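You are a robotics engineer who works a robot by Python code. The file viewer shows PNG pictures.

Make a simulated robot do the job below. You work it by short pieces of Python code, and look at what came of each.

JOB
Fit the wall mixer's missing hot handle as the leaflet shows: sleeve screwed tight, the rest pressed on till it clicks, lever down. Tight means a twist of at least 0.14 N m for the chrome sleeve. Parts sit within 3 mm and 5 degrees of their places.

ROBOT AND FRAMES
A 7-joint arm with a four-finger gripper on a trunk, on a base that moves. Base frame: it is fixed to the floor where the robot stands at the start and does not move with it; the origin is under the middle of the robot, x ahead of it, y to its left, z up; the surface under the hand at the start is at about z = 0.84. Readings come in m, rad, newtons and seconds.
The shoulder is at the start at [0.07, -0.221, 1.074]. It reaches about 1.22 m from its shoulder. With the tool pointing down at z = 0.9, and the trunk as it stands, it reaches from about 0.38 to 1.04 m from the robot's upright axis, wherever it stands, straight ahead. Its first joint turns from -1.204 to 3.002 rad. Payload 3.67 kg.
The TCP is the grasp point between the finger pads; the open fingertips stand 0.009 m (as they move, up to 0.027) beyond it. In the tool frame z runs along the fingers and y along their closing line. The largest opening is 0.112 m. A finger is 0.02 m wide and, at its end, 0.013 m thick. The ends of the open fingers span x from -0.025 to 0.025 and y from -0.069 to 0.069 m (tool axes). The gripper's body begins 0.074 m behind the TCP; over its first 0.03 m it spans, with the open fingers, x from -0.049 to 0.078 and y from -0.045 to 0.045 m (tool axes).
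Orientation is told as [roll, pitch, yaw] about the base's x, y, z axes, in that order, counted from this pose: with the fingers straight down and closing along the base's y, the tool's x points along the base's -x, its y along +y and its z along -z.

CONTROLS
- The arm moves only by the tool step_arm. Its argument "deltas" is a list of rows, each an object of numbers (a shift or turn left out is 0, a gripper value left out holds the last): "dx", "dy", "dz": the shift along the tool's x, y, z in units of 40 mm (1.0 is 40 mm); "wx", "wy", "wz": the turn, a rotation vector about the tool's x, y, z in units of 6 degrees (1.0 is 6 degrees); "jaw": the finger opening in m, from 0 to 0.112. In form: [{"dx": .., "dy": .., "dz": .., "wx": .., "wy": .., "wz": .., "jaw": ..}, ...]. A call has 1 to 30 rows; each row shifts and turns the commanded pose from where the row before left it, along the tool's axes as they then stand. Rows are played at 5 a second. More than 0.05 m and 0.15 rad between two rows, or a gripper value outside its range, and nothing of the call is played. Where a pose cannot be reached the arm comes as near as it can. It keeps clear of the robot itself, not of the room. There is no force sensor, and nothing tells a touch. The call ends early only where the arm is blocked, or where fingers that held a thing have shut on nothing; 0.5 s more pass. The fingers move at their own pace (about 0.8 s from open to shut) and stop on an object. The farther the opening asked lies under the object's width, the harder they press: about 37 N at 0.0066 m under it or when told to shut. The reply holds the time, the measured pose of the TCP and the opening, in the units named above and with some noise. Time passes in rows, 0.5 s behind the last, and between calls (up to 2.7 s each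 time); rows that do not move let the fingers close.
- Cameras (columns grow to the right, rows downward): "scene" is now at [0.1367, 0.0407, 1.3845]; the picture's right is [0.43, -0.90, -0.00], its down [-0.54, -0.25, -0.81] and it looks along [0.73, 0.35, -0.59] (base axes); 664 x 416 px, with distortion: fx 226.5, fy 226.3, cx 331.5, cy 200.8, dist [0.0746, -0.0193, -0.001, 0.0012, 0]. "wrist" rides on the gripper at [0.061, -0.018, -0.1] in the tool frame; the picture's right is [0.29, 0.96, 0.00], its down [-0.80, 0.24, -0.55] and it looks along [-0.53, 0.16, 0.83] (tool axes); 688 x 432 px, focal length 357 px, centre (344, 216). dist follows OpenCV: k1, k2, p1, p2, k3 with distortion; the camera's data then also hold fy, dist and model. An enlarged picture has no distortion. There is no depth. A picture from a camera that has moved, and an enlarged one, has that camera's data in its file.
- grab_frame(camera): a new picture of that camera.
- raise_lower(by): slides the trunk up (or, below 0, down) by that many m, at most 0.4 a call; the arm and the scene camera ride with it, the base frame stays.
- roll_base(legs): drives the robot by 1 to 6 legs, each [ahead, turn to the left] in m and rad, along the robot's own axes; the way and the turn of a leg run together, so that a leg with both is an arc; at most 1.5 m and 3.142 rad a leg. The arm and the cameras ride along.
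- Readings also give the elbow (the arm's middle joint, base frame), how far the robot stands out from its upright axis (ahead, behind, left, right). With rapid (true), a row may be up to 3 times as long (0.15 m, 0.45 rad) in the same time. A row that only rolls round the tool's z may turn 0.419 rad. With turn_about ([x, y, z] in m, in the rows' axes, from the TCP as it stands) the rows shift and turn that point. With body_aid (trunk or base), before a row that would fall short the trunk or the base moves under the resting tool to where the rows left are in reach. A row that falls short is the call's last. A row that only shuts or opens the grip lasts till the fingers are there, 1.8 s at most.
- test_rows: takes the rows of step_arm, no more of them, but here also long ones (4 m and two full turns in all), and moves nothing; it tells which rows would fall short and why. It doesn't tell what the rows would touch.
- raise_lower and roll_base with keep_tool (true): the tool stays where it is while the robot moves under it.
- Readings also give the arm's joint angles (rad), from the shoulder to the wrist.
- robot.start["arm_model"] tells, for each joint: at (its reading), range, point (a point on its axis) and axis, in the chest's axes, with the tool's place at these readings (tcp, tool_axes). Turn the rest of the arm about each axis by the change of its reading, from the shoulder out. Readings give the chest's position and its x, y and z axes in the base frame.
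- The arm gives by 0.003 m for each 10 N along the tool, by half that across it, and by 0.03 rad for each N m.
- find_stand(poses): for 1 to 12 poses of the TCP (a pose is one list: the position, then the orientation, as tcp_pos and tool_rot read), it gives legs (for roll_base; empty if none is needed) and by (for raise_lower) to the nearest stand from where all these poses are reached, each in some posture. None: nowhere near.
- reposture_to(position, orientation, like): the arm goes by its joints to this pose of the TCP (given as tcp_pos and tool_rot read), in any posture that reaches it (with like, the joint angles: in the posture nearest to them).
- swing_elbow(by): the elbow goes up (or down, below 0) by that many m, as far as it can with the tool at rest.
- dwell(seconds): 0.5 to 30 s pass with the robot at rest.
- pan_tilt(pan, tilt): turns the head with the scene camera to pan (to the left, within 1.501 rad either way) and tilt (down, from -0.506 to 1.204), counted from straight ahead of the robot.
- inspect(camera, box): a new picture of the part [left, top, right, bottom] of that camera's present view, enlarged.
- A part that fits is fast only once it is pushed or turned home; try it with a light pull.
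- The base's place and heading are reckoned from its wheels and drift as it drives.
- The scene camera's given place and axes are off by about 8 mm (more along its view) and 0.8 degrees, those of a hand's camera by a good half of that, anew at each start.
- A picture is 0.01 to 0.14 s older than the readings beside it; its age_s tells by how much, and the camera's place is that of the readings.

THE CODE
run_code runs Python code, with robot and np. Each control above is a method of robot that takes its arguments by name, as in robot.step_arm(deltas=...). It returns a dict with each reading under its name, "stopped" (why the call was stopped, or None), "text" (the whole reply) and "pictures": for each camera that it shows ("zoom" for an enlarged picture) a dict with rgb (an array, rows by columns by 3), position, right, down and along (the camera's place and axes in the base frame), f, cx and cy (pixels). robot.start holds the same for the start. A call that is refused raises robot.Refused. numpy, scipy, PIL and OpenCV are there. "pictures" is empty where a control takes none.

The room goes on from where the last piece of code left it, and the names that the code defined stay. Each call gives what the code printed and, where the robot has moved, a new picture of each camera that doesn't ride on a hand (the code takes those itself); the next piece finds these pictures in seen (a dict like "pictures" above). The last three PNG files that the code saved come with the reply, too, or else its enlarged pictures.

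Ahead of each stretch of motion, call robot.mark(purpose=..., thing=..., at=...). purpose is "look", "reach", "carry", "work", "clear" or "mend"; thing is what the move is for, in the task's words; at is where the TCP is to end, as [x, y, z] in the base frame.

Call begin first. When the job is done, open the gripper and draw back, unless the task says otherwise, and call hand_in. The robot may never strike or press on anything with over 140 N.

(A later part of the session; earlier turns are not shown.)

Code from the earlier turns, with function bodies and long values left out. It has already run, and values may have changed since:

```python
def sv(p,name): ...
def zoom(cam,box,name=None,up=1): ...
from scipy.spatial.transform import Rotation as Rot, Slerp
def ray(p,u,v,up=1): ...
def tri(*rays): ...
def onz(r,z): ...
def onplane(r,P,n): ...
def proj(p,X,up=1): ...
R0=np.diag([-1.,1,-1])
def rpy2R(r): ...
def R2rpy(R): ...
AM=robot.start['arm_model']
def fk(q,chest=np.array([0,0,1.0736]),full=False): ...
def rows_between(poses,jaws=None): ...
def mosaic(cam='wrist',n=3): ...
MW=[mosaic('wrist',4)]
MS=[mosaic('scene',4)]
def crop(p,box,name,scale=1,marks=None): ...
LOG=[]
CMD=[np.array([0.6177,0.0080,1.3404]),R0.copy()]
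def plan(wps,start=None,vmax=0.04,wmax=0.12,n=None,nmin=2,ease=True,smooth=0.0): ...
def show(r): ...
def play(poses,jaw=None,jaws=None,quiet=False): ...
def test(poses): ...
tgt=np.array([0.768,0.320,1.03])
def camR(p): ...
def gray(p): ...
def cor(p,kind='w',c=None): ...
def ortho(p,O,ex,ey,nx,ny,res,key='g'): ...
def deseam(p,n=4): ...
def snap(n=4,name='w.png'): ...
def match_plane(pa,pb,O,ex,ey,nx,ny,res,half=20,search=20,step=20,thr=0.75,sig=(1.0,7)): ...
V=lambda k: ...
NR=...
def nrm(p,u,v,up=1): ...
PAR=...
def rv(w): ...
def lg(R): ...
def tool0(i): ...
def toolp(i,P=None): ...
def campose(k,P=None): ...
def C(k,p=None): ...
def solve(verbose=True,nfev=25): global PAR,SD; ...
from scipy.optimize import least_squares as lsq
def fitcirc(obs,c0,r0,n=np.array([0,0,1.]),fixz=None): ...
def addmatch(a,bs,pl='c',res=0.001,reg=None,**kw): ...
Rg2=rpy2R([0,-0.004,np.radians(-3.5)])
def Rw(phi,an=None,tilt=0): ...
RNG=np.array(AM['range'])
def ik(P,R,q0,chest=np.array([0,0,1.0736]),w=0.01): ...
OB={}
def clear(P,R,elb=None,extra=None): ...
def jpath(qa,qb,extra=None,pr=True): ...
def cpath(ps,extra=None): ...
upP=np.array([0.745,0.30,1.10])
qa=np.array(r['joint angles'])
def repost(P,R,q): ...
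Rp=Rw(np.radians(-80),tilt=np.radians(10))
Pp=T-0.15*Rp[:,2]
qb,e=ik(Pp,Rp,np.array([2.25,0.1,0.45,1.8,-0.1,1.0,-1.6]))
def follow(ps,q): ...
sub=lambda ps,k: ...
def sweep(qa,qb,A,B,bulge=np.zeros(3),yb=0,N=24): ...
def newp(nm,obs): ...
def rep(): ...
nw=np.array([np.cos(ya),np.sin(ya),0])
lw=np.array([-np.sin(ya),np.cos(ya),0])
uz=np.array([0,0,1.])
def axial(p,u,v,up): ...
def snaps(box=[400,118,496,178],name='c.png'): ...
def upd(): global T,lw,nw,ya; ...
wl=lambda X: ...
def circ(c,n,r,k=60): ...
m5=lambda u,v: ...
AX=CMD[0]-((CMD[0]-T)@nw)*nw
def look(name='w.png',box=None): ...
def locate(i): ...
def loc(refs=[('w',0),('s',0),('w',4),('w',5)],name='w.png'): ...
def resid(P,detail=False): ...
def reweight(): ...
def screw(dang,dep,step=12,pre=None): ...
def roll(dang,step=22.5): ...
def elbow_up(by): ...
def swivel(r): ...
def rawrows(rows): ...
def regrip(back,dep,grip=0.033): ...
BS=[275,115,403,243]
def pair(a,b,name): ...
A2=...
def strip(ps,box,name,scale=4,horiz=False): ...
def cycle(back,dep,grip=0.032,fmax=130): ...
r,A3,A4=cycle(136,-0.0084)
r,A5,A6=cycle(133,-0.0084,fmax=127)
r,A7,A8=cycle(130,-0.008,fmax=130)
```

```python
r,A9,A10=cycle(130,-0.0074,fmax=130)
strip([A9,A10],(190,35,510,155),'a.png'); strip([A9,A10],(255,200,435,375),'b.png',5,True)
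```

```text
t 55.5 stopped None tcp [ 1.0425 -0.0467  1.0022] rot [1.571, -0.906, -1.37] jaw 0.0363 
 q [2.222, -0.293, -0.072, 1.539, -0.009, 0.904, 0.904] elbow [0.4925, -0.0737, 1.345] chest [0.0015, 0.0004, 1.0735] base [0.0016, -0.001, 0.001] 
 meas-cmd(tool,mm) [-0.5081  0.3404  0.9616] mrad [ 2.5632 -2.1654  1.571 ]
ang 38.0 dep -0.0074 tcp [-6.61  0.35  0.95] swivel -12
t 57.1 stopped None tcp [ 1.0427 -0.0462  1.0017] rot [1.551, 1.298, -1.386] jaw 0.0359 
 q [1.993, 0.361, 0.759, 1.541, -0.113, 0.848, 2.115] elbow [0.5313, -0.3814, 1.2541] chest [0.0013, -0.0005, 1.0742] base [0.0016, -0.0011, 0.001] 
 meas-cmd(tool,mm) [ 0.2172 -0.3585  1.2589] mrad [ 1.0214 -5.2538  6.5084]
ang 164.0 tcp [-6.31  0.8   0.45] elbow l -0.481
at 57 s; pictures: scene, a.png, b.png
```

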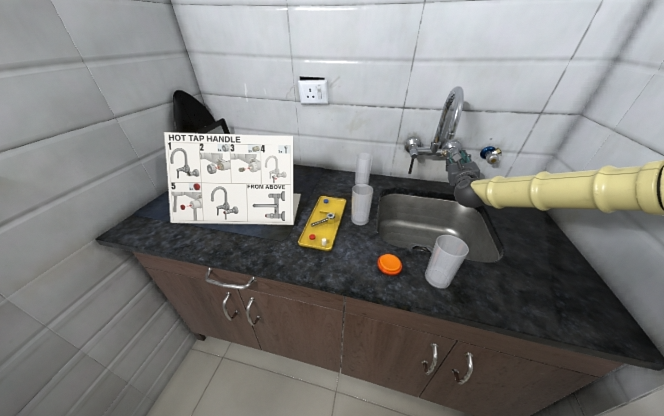

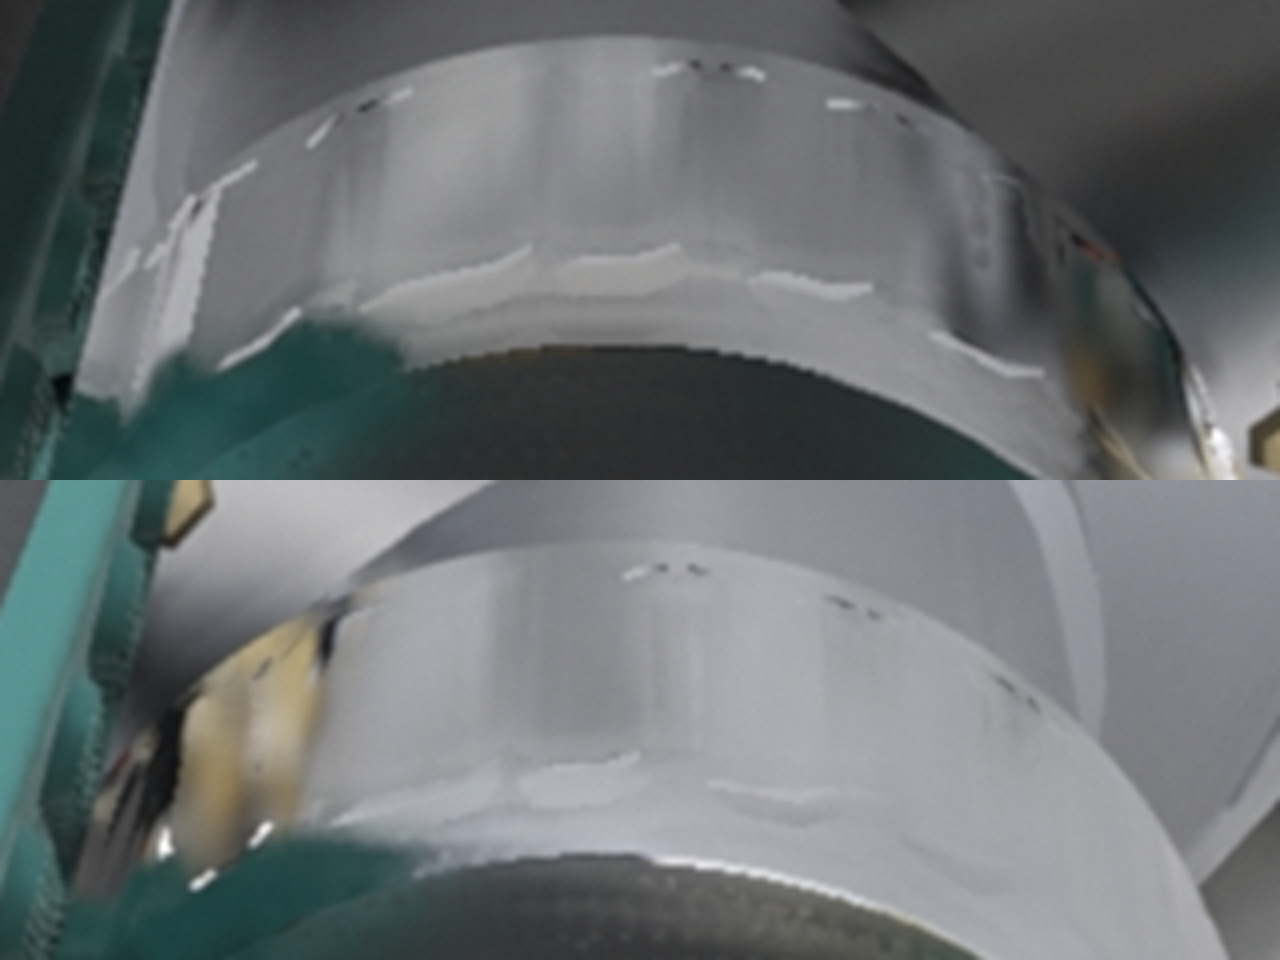

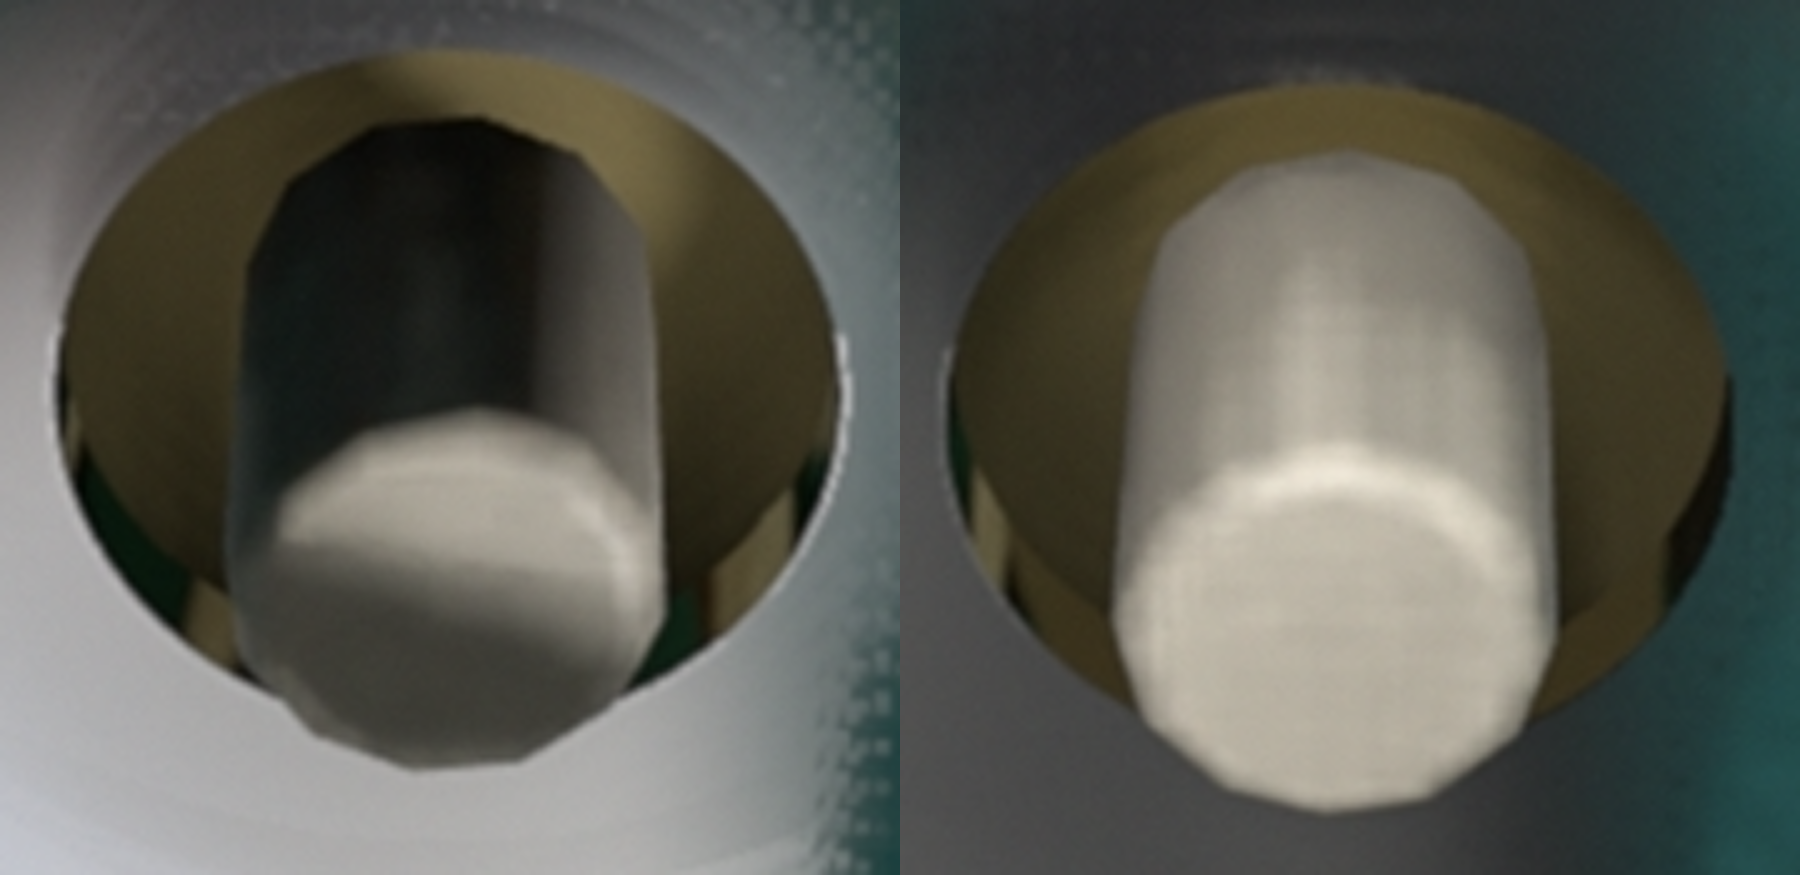

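```python
r,A11,A12=cycle(130,-0.007,fmax=130)
strip([A11,A12],(190,35,510,155),'a.png'); strip([A11,A12],(255,200,435,375),'b.png',5,True)
```

```text
t 60.4 stopped None tcp [ 1.0428 -0.0466  1.0023] rot [1.572, -0.979, -1.368] jaw 0.0367 
 q [2.22, -0.288, -0.065, 1.539, -0.01, 0.904, 0.82] elbow [0.4881, -0.0779, 1.3489] chest [0.0004, -0.0001, 1.0749] base [0.0016, -0.0011, 0.001] 
 meas-cmd(tool,mm) [-0.5928  0.3908  0.8757] mrad [ 0.0517 -0.8443 -1.6161]
ang 34.0 dep -0.007 tcp [-6.29  0.39  1.05] swivel -12
t 62.4 stopped None tcp [ 1.0428 -0.0458  1.0017] rot [1.565, 1.181, -1.374] jaw 0.0359 
 q [1.991, 0.358, 0.757, 1.538, -0.119, 0.848, 2.007] elbow [0.5345, -0.3822, 1.2533] chest [0.0006, 0.0001, 1.0752] base [0.0016, -0.0011, 0.001] 
 meas-cmd(tool,mm) [ 0.3926 -0.6782  1.038 ] mrad [-1.1618 -2.8517 -5.8156]
ang 158.0 tcp [-6.13  1.17  0.45] elbow l -0.483
at 62 s; pictures: scene, a.png, b.png
```

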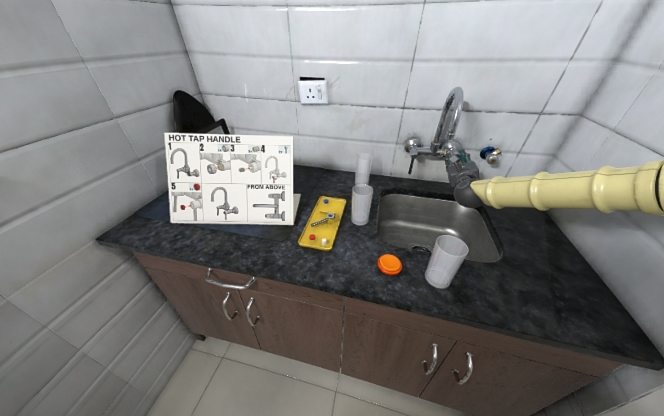

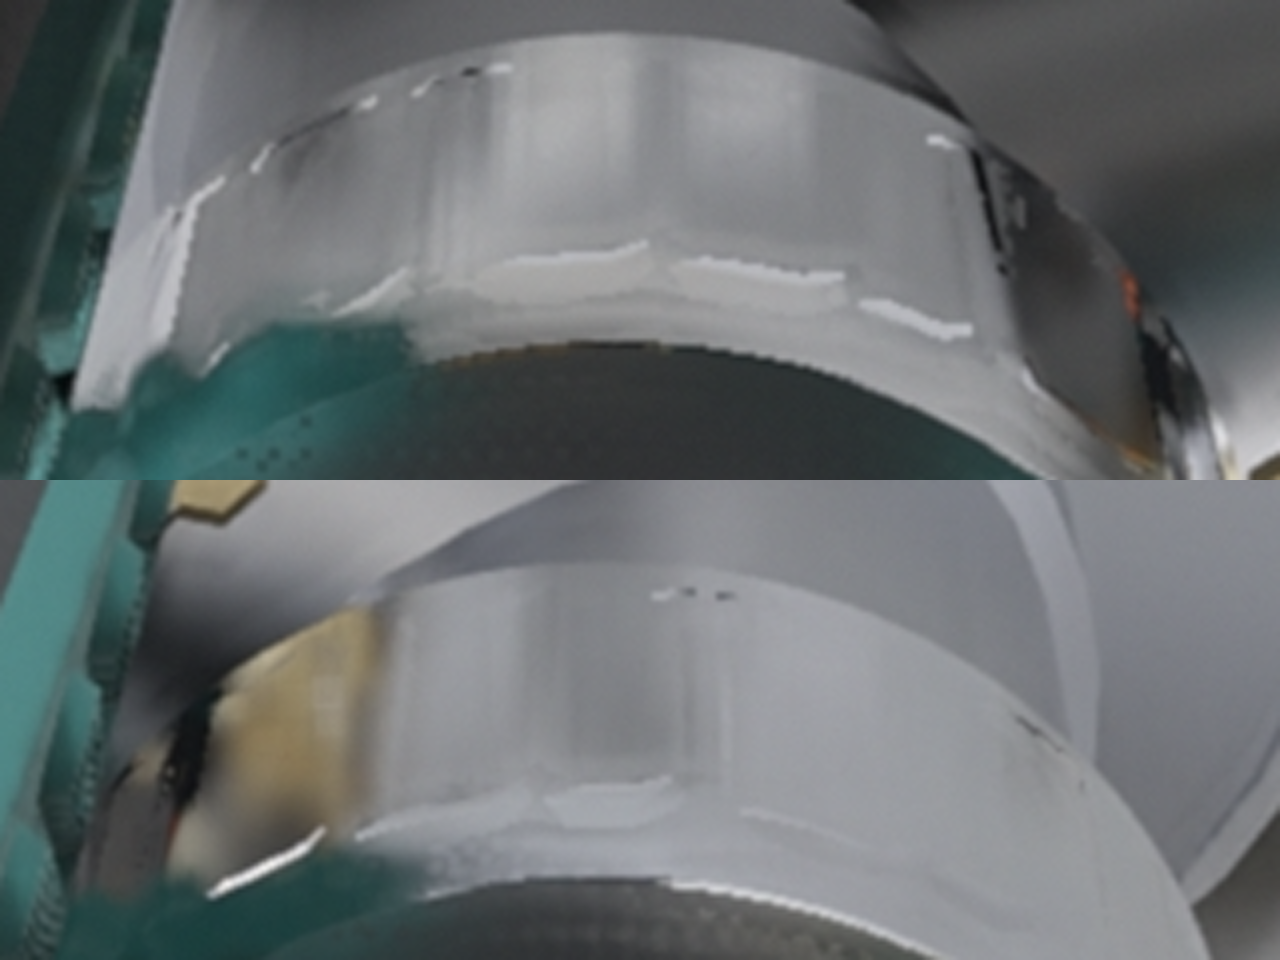

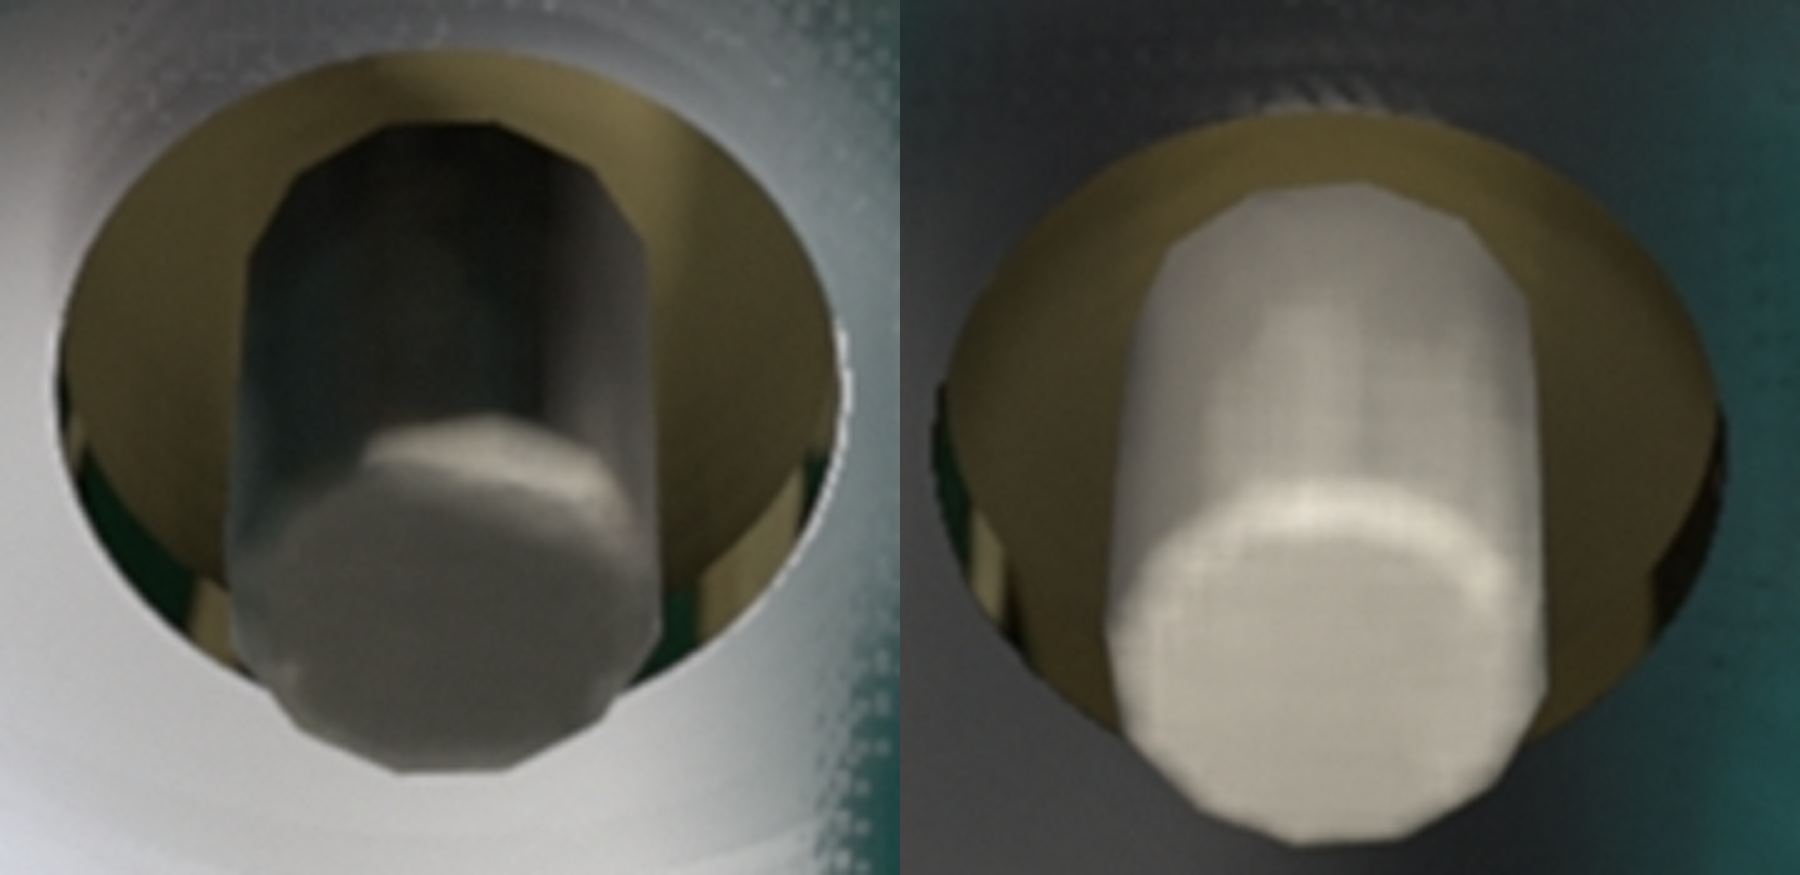

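```python
NRe=NR@rv(PAR['N'][3:])
for nm,p,a in [('A2',A2,184),('A4',A4,178),('A6',A6,172),('A8',A8,168),('A10',A10,164),('A12',A12,158),('now',zoom('wrist',BS),158)]:
    R=camR(p)@NRe.T; print(nm,np.round(lg(Rw(np.radians(a)).T@R)*1000,1))
St3=zoom('scene',[292,214,356,254],'b.png',2); St3b=zoom('scene',[298,192,362,232],'a.png',2)
```

```text
A2 [-4.6 -6.   5.5]
A4 [ 0.9 -7.   1.8]
A6 [-2.6 -1.9  5.1]
A8 [-1.4 -2.6  4.5]
A10 [-1.2 -4.2  6.2]
A12 [-1.7 -1.5 -4.4]
now [-1.7 -1.5 -4.4]
at 62 s; pictures: b.png, a.png
```

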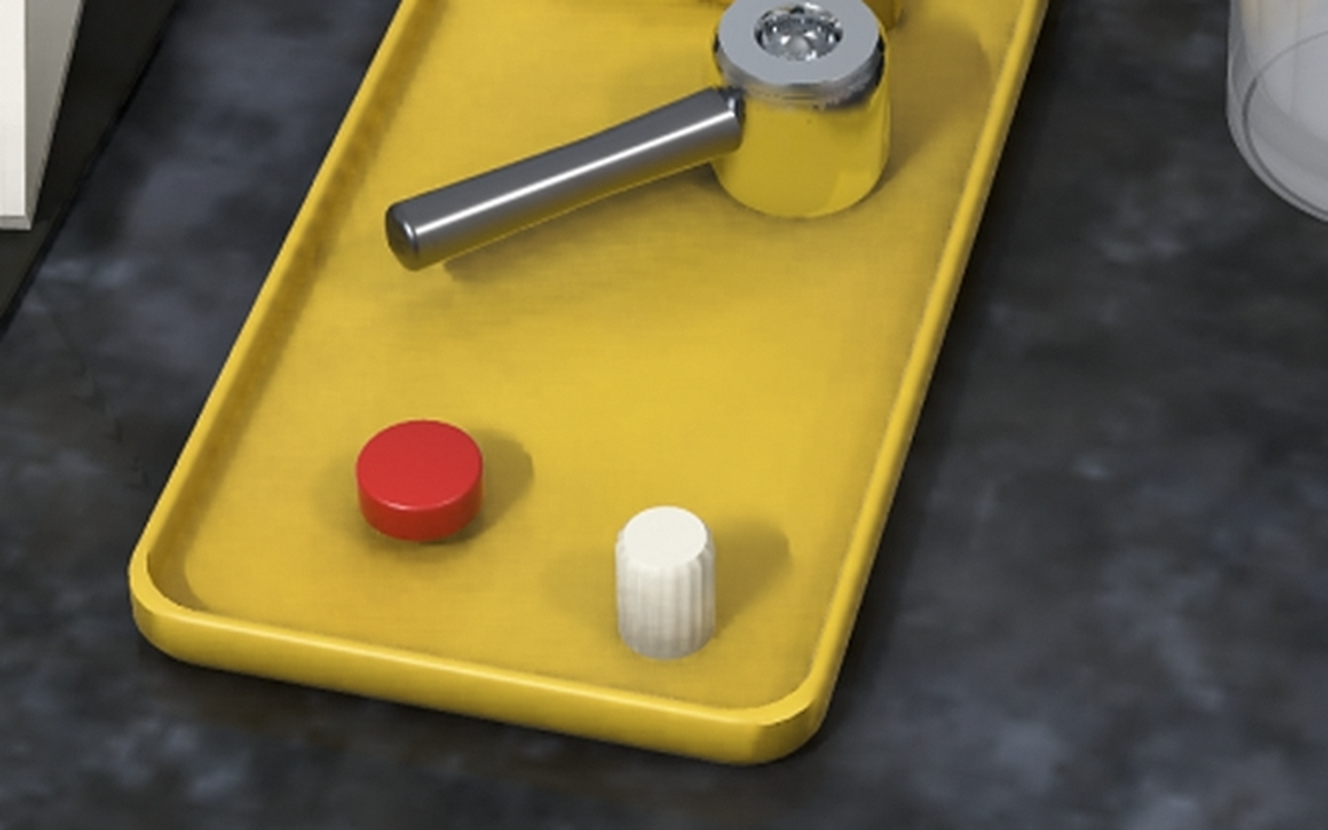

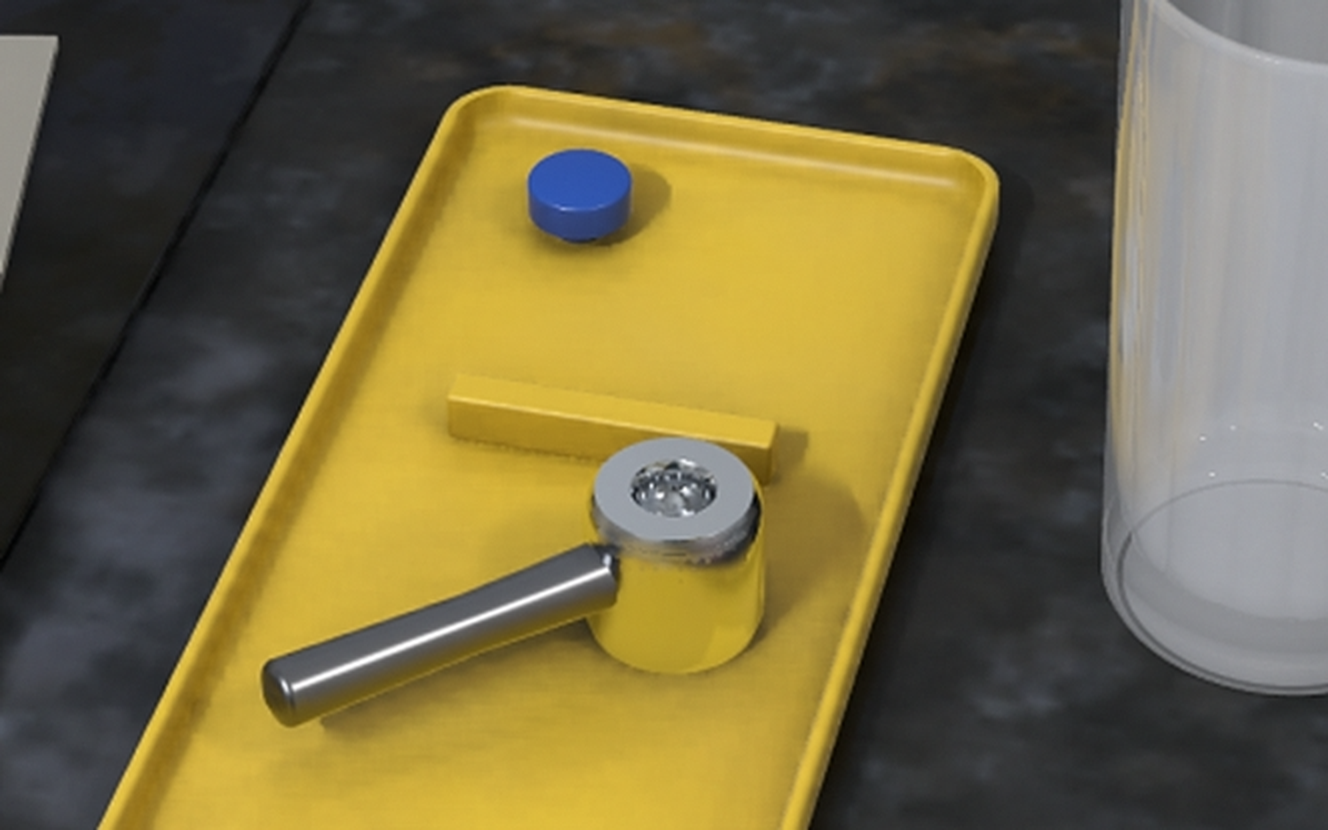

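```python
print(LOG[-1]['r']['stands out'],LOG[-1]['r']['elbow'])
r=rawrows([{'jaw':0.0285},{'wz':0.6},{'wz':0.6}]); A13=zoom('wrist',BS)
R=camR(A13)@NRe.T; print(np.round(lg(CMD[1].T@R)*1000,1),r['stands out'])
strip([A12,A13],(190,35,510,155),'a.png')
```

```text
[1.077, 0.28, 0.3, 0.477] [0.5345, -0.3822, 1.2533]
t 63.5 stopped None tcp [ 1.0429 -0.046   1.0014] rot [1.567, 1.297, -1.371] jaw 0.0359 
 q [1.963, 0.384, 0.806, 1.538, -0.126, 0.845, 2.073] elbow [0.5346, -0.3926, 1.2399] chest [0.0007, -0.0001, 1.0751] base [0.0016, -0.0011, 0.001] 
 meas-cmd(tool,mm) [-0.0408 -0.5897  1.0953] mrad [ -0.5584  -1.2161 -15.4853]
ang 165.2 dep -0.007 tcp [-6.07  0.95  0.15] swivel 48
[ -1.3   0.7 -15.8] [1.077, 0.28, 0.3, 0.489]
at 64 s; pictures: scene, a.png
```

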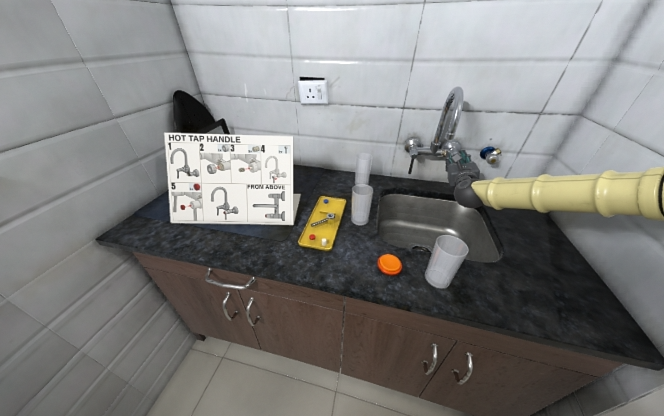

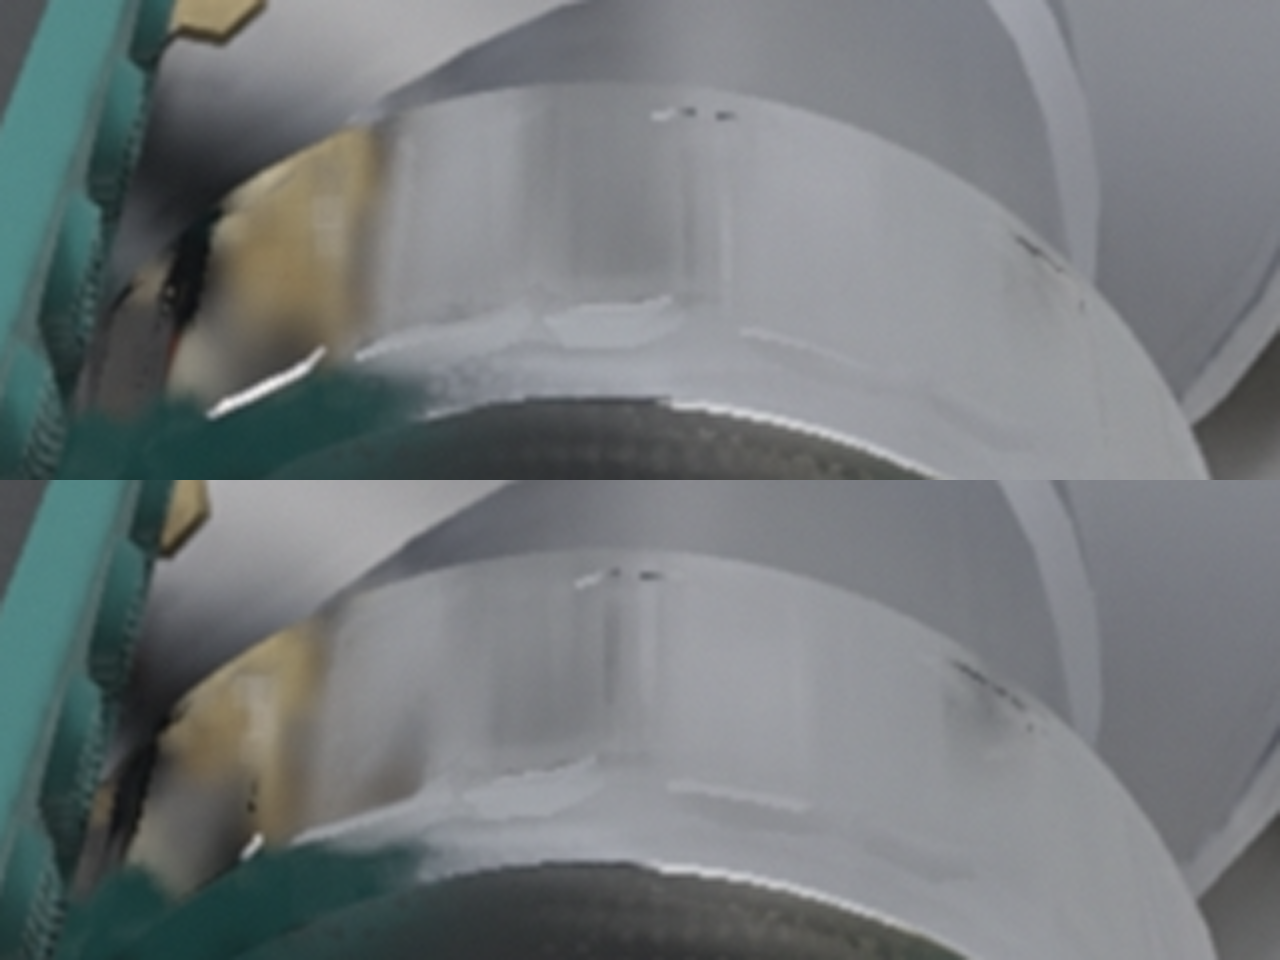

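```python
AXS=[np.array(a)/np.linalg.norm(a) for a in AM['axis']]; PTS=[np.array(p) for p in AM['point']]; CH=np.array([0,0,1.0736]); TA=np.array(AM['tool_axes']).T; TP=np.array(AM['tcp'])
def fkJ(q):
    R=np.eye(3);t=np.zeros(3);pts=[];ax=[]
    for i in range(7):
        pts.append(R@PTS[i]+t+CH); ax.append(R@AXS[i]); Ri=rv(AXS[i]*(q[i]-AM['at'][i])); t=t+R@(PTS[i]-Ri@PTS[i]);R=R@Ri
    P=R@TP+t+CH; ax=np.array(ax);pts=np.array(pts)
    return P,R@TA,np.r_[np.cross(ax,P-pts).T,ax.T],pts[3]
def follow(ps,q,q2min=-0.25,sub=4):
    q=np.array(q,float);Q=[q.copy()];E=[fkJ(q)[3]]; lo=RNG[:,0].copy();lo[1]=min(q2min,q[1]);hi=RNG[:,1]
    for (Pa,Ra),(Pb,Rb) in zip(ps[:-1],ps[1:]):
        w=Rot.from_matrix(Rb@Ra.T).as_rotvec()
        for s in list(np.linspace(0,1,sub+1)[1:])+[1]:
            Pt=Pa+(Pb-Pa)*s;Rt=rv(w*s)@Ra
            P,R,J,e=fkJ(q); err=np.r_[Pt-P,lg(Rt@R.T)]; free=np.ones(7,bool)
            for it in range(3):
                Jf=J*free; dq=Jf.T@np.linalg.solve(Jf@Jf.T+1e-5*np.eye(6),err)
                bad=((q+dq<lo)|(q+dq>hi))&free
                if not bad.any():break
                free&=~bad
            q=np.clip(q+dq,lo,hi)
        Q.append(q.copy());E.append(fkJ(q)[3])
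    return np.array(Q),np.array(E)
old=plan(sweep(qa,qb,(upP,Rg2),(Pp,Rp),bulge=[-0.035,-0.01,0.03],yb=0.28),start=(upP,Rg2),vmax=0.045,wmax=0.14)
for q2 in (-.21,-.25,-.3): print(follow(old,qa,q2)[0][[6,9,12,15,-1]])
s0=(np.array([0.6177,0.0080,1.3404]),R0); old=plan([(np.array([0.76,0.30,1.15]),rpy2R([0,0,.18])),(tgt,rpy2R([0,0,.2]))],start=s0,smooth=3)
print(follow(old,robot.start['joint angles'],-.31)[0][-1])
s=mosaic('scene',4); gray(s); MS.append(s); k=('s',len(MS)-1); addmatch(k,[('s',0)],search=8,step=50); addmatch(k,[('s',0)],pl='w',search=8,step=30)
def locS(i):
    key='U%d'%i; PAR.setdefault(key,np.zeros(6))
    for j in range(len(MW)): PAR.setdefault('T%d'%j,np.zeros(6))
    def f(x):
        P=dict(PAR);P[key]=x; return resid(P)
    PAR[key]=lsq(f,PAR[key],x_scale=1e-3).x
locS(k[1]); cA=C(k,St3); cB=C(k,St3b)
white=onz(ray(cA,665,536,2),PAR['Pwhite'][2]); red=onz(ray(cA,419.5,465,2),PAR['Pred'][2]); hub=onz(ray(cB,673.5,488,2),PAR['Phub'][2]); lev=onz(ray(cB,276,693,2),.861)
print(white,red,hub,lev,PAR['Pwhite'],PAR['Psleeve'],toolp(3)[0])
```

```text
[[ 2.2123 -0.0085  1.0621  1.3262 -0.7403 -1.0165  0.4616]
 [ 2.1331  0.141   1.1268  1.4432 -0.8778 -0.8151  0.1248]
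 [ 2.0783  0.2998  1.133   1.571  -1.0767 -0.5586 -0.1452]
 [ 2.2233  0.3474  0.8473  1.7101 -1.8457 -0.1535  0.3571]
 [ 1.8521  0.716   1.2724  1.9246 -2.8586 -0.9458  0.2476]]
[[ 2.2123 -0.0085  1.0621  1.3262 -0.7403 -1.0165  0.4616]
 [ 2.1331  0.141   1.1268  1.4432 -0.8778 -0.8151  0.1248]
 [ 2.0783  0.2998  1.133   1.571  -1.0767 -0.5586 -0.1452]
 [ 2.2233  0.3474  0.8473  1.7101 -1.8457 -0.1535  0.3571]
 [ 1.8521  0.716   1.2724  1.9246 -2.8586 -0.9458  0.2476]]
[[ 2.2123 -0.0085  1.0621  1.3262 -0.7403 -1.0165  0.4616]
 [ 2.1331  0.141   1.1268  1.4432 -0.8778 -0.8151  0.1248]
 [ 2.0783  0.2998  1.133   1.571  -1.0767 -0.5586 -0.1452]
 [ 2.2233  0.3474  0.8473  1.7101 -1.8457 -0.1535  0.3571]
 [ 1.8521  0.716   1.2724  1.9246 -2.8586 -0.9458  0.2476]]
[ 2.2498 -0.3092  0.8117  1.0548 -0.4695 -1.2752  0.703 ]
('s', 5) ('s', 0) c 91 [0.1748 0.1454 0.9692] [0.2092 0.1438]
('s', 5) ('s', 0) w 87 [0.1652 0.1559 0.9362] [0.1525 0.2574]
[0.5895 0.2748 0.8634] [0.5928 0.3197 0.8561] [0.6947 0.3025 0.8735] [0.6329 0.3454 0.861 ] [0.5889 0.2729 0.8634] [0.7605 0.3103 0.8643] [0.7603 0.3098 0.8794]
at 64 s; pictures: 348_zoom.png, 349_zoom.png, 350_zoom.png
```

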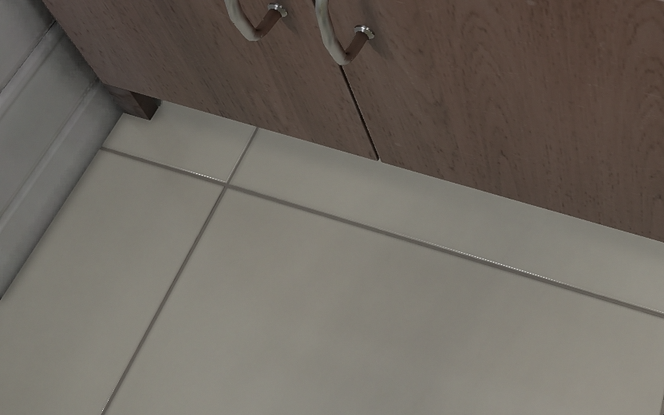

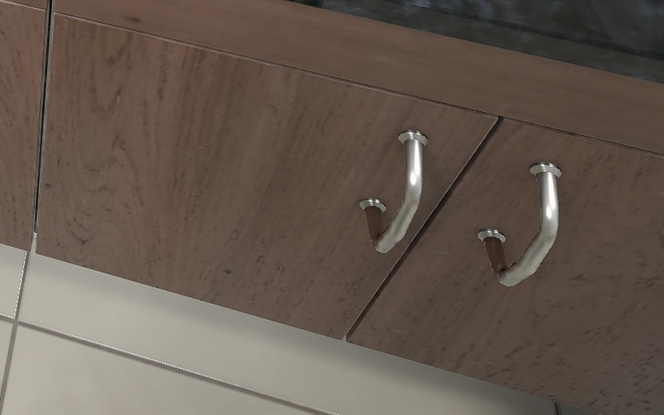

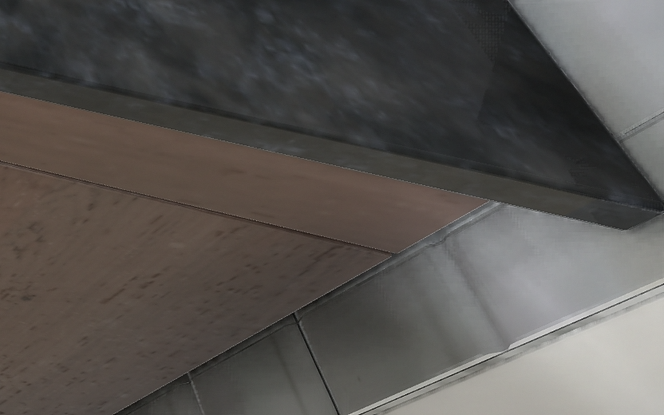

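```python
def judge(ps,q,extra=None):
    Q,E=follow(ps,q); res=[clear(P,R,e,extra) for (P,R),e in zip(ps,E)]
    cl={k:round(min(x[k] for x in res),3) for k in OB}
    i=np.argmin(np.abs(Q[:,5]))
    return dict(n=len(ps)-1,qend=Q[-1].round(2),q5x=round(Q[i,4],2),q5max=np.abs(Q[:,4]).max().round(2),elb=round(float((E[1:]@lw).min()),3),dq=np.abs(np.diff(Q,axis=0)).max().round(2),cl={k:v for k,v in cl.items() if v<0.06})
qn=np.array(LOG[-1]['r']['joint angles'])
Rwh=rpy2R([0,0,np.radians(10)]); Pwh=np.array([white[0],white[1],0.905])
def out_path(yb,phi2=70):
    A=(AX-0.13*nw+0.012*uz,Rw(np.radians(phi2),tilt=.12))
    pre=[(AX-0.03*nw,Rw(np.radians(125))),A]
    q1=follow(plan(pre),qn)[0][-1]
    B=(Pwh+[0.005,-0.01,0.09],Rwh); q2,_=ik(*B,np.array([2.35,-.25,.9,1.5,-.5,-1.1,.8]))
    return plan(pre+sweep(q1,q2,A,B,bulge=[-0.06,-0.03,0.08],yb=yb)+[(Pwh,Rwh)],vmax=.045,wmax=.145,smooth=1.2)
for yb in (-.3,-.15,0,.15,.3):
    ps=out_path(yb); print(yb,judge(ps,qn),test(ps)[:80])
```

```text
-0.3 {'n': 30, 'qend': array([ 2.27, -0.15,  0.97,  1.69, -0.78, -0.95,  1.17]), 'q5x': np.float64(0.64), 'q5max': np.float64(0.8), 'elb': -0.49, 'dq': np.float64(1.44), 'cl': {'g1': 0.015, 'g3': 0.05, 'spout': 0.03}} every row is in reach
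-0.15 {'n': 29, 'qend': array([ 2.4 , -0.25,  0.84,  1.69, -0.54, -0.84,  1.  ]), 'q5x': np.float64(-0.08), 'q5max': np.float64(0.54), 'elb': -0.49, 'dq': np.float64(0.15), 'cl': {'g1': 0.014, 'g3': 0.051, 'spout': 0.03}} every row is in reach
0 {'n': 28, 'qend': array([ 2.4 , -0.25,  0.84,  1.69, -0.54, -0.84,  1.  ]), 'q5x': np.float64(-0.29), 'q5max': np.float64(0.54), 'elb': -0.49, 'dq': np.float64(0.15), 'cl': {'g1': 0.015, 'g3': 0.051, 'spout': 0.03}} every row is in reach
0.15 {'n': 28, 'qend': array([ 2.4 , -0.25,  0.84,  1.69, -0.54, -0.84,  1.  ]), 'q5x': np.float64(-0.51), 'q5max': np.float64(0.54), 'elb': -0.49, 'dq': np.float64(0.16), 'cl': {'g1': 0.015, 'g3': 0.052, 'spout': 0.03}} every row is in reach
0.3 {'n': 29, 'qend': array([ 2.34, -0.2 ,  0.9 ,  1.69, -0.66, -0.89,  1.09]), 'q5x': np.float64(-0.75), 'q5max': np.float64(0.76), 'elb': -0.49, 'dq': np.float64(0.18), 'cl': {'g1': 0.016, 'g3': 0.053, 'spout': 0.03}} every row is in reach
at 64 s; pictures: scene
```

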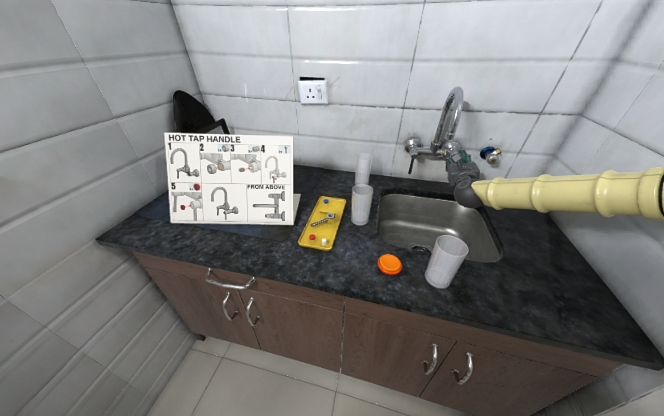

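```python
def out_path(yb,phi2=70):
    A=(AX-0.13*nw+0.005*uz,Rw(np.radians(phi2),tilt=.10))
    pre=[(AX-0.03*nw,Rw(np.radians(125))),A]
    q1=follow(plan(pre),qn)[0][-1]
    B=(Pwh+[0.0,-0.01,0.10],Rwh); q2,_=ik(*B,np.array([2.35,-.25,.9,1.5,-.5,-1.1,.8]))
    return plan(pre+sweep(q1,q2,A,B,bulge=[-0.11,-0.03,0.08],yb=yb)+[(Pwh,Rwh)],vmax=.045,wmax=.145,smooth=1.2)
ps=out_path(-0.05); j=judge(ps,qn); t1=test(ps); print(j,t1)
if t1.startswith('every') and j['cl'].get('g1',1)>0.04 and j['dq']<0.3:
    robot.mark(purpose='clear',thing='chrome sleeve',at=(AX-0.1*nw).tolist())
    k=9
    r=play([ps[0]]+ps[:k+1],jaws=[0.048]*(k+1)) if False else None
    r=rawrows([{'jaw':0.048}])
    if r['grip_width']>0.044:
        robot.mark(purpose='reach',thing='white splined insert',at=[float(white[0]),float(white[1]),0.881])
        n=len(ps)-1
        r=play(ps,jaws=[None]*12+list(np.linspace(.044,.03,4))+[None]*(n-16))
        m=snap(); G7=zoom('scene',[285,200,357,255],'c.png',2)
```

```text
{'n': 30, 'qend': array([ 2.4 , -0.25,  0.84,  1.69, -0.54, -0.84,  1.  ]), 'q5x': np.float64(-0.19), 'q5max': np.float64(0.54), 'elb': -0.49, 'dq': np.float64(0.15), 'cl': {'g1': 0.033, 'g3': 0.039, 'spout': 0.03}} every row is in reach
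at 64 s; pictures: scene
```

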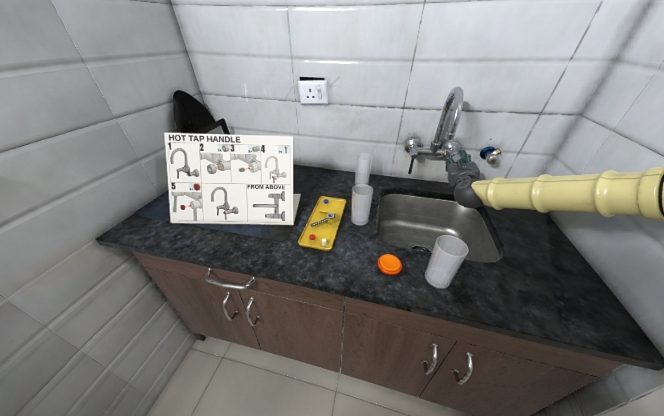

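```python
def out_path(yb,bul,hB=0.12,phi2=70):
    A=(AX-0.13*nw+0.005*uz,Rw(np.radians(phi2),tilt=.15))
    pre=[(AX-0.03*nw,Rw(np.radians(120))),A]
    q1=follow(plan(pre),qn)[0][-1]
    B=(Pwh+[0.01,-0.02,hB],Rwh); q2,_=ik(*B,np.array([2.35,-.25,.9,1.5,-.5,-1.1,.8]))
    return plan(pre+sweep(q1,q2,A,B,bulge=bul,yb=yb)+[(Pwh,Rwh)],vmax=.046,wmax=.147,smooth=1.2)
for bul,hB in [([-.08,-.03,.11],.12),([-.1,-.02,.11],.12),([-.09,-.02,.10],.15),([-.1,0,.12],.14)]:
    ps=out_path(-0.05,bul,hB); print(bul,hB,judge(ps,qn))
for P,R in ps: print(P,R[:,2],{k:round(v,3) for k,v in clear(P,R).items() if v<.07})
```

```text
[-0.08, -0.03, 0.11] 0.12 {'n': 29, 'qend': array([ 2.4 , -0.25,  0.84,  1.69, -0.54, -0.84,  1.  ]), 'q5x': np.float64(-0.19), 'q5max': np.float64(0.54), 'elb': -0.49, 'dq': np.float64(0.16), 'cl': {'g3': 0.052, 'spout': 0.03}}
[-0.1, -0.02, 0.11] 0.12 {'n': 30, 'qend': array([ 2.4 , -0.25,  0.84,  1.69, -0.54, -0.84,  1.  ]), 'q5x': np.float64(-0.16), 'q5max': np.float64(0.54), 'elb': -0.49, 'dq': np.float64(0.15), 'cl': {'g3': 0.053, 'spout': 0.03}}
[-0.09, -0.02, 0.1] 0.15 {'n': 30, 'qend': array([ 2.4 , -0.25,  0.84,  1.69, -0.54, -0.84,  0.99]), 'q5x': np.float64(-0.18), 'q5max': np.float64(0.54), 'elb': -0.49, 'dq': np.float64(0.16), 'cl': {'g3': 0.052, 'spout': 0.03}}
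[-0.1, 0, 0.12] 0.14 {'n': 30, 'qend': array([ 2.4 , -0.25,  0.84,  1.69, -0.54, -0.84,  1.  ]), 'q5x': np.float64(-0.13), 'q5max': np.float64(0.54), 'elb': -0.49, 'dq': np.float64(0.16), 'cl': {'g3': 0.051, 'spout': 0.03}}
[ 1.0419 -0.0468  1.0016] [0.9792 0.2029 0.    ] {'spout': 0.03}
[ 1.0405 -0.0471  1.0016] [0.9792 0.2029 0.    ] {'spout': 0.031}
[ 1.0373 -0.0477  1.0016] [0.9792 0.2029 0.    ] {'spout': 0.033}
[ 1.0332 -0.0486  1.0016] [0.9792 0.2029 0.    ] {'spout': 0.036}
[ 1.029  -0.0495  1.0016] [0.9792 0.2029 0.    ] {'spout': 0.039}
[ 1.0248 -0.0503  1.0016] [0.9792 0.2029 0.    ] {'spout': 0.044}
[ 1.0185 -0.0516  1.0017] [ 0.9788  0.2048 -0.004 ] {'spout': 0.051}
[ 1.0072 -0.054   1.0022] [ 0.9775  0.2101 -0.0182] {'spout': 0.063}
[ 0.9916 -0.0572  1.003 ] [ 0.9755  0.2159 -0.0417] {}
[ 0.9754 -0.0606  1.0038] [ 0.9735  0.2185 -0.0671] {}
[ 0.9592 -0.0639  1.0047] [ 0.9717  0.2174 -0.0926] {'g3': 0.067}
[ 0.943  -0.0673  1.0055] [ 0.97    0.2126 -0.1177] {'g3': 0.058}
[ 0.9224 -0.0619  1.0093] [ 0.963   0.2173 -0.1597] {'g3': 0.051}
[ 0.8941 -0.0301  1.0216] [ 0.9346  0.2581 -0.2448] {'g3': 0.059, 'spout': 0.053}
[0.8681 0.0053 1.0348] [ 0.8953  0.3041 -0.3256] {'spout': 0.043}
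[0.8404 0.0393 1.0478] [ 0.8473  0.3454 -0.4035] {'spout': 0.062}
[0.8109 0.0721 1.0602] [ 0.7904  0.3812 -0.4796] {}
[0.7801 0.104  1.0715] [ 0.7236  0.4104 -0.555 ] {}
[0.7478 0.135  1.0812] [ 0.6453  0.4309 -0.6308] {'g1': 0.07}
[0.7142 0.1653 1.0884] [ 0.5526  0.4391 -0.7084] {}
[0.6826 0.1924 1.0917] [ 0.4518  0.4295 -0.782 ] {}
[0.6561 0.2141 1.0906] [ 0.3529  0.4008 -0.8455] {}
[0.6351 0.2307 1.0855] [ 0.2597  0.3534 -0.8987] {}
[0.6195 0.2424 1.0772] [ 0.1757  0.2884 -0.9412] {}
[0.6091 0.2499 1.067 ] [ 0.1037  0.2076 -0.9727] {}
[0.6029 0.2537 1.0561] [ 0.046   0.1132 -0.9925] {}
[0.5982 0.258  1.0249] [ 0.0057  0.0178 -0.9998] {}
[0.5948 0.2642 0.9796] [-0.  0. -1.] {}
[0.592  0.2697 0.9412] [-0.  0. -1.] {}
[0.5903 0.2732 0.9163] [-0.  0. -1.] {}
[0.5895 0.2748 0.905 ] [-0.  0. -1.] {}
at 64 s; pictures: none, as the robot has not moved
```

```python
ps=out_path(-0.05,[-.1,-.02,.11],.12); t1=test(ps); print(t1)
if t1.startswith('every'):
    robot.mark(purpose='clear',thing='chrome sleeve',at=CMD[0].tolist())
    r=rawrows([{'jaw':0.048}])
    if r['grip_width']>0.044:
        robot.mark(purpose='reach',thing='white splined insert',at=[float(white[0]),float(white[1]),0.881])
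        n=len(ps)-1
        r=play(ps,jaws=[None]*12+list(np.linspace(.044,.03,4))+[None]*(n-16))
        m=snap(); G7=zoom('scene',[285,200,357,255],'c.png',2)
```

```text
every row is in reach
t 65.4 stopped None tcp [ 1.042  -0.0459  1.0026] rot [1.577, 1.313, -1.362] jaw 0.0481 
 q [1.969, 0.379, 0.798, 1.538, -0.124, 0.846, 2.098] elbow [0.5353, -0.3875, 1.2431] chest [0.0002, 0.0, 1.0744] base [0.0016, -0.0011, 0.001] 
 meas-cmd(tool,mm) [ 1.1911 -0.5544  0.2344] mrad [-1.8656  1.1434  0.516 ]
ang 165.2 dep -0.007 tcp [-6.93  1.23  1.35] swivel 47
t 72.3 stopped None tcp [0.5907 0.2775 0.9055] rot [0.001, -0.001, 0.174] jaw 0.0297 
 q [2.405, -0.26, 0.831, 1.682, -0.518, -0.836, 0.983] elbow [0.4205, -0.0635, 1.4238] chest [0.0003, 0.0003, 1.0736] base [0.0016, -0.0011, 0.001] 
 meas-cmd(tool,mm) [-1.6889  2.4168 -0.5   ] mrad [-0.9997 -1.0003  0.5324]
view 7 [0.5341 0.2489 1.0049]
at 72 s; pictures: scene, w.png, c.png
```

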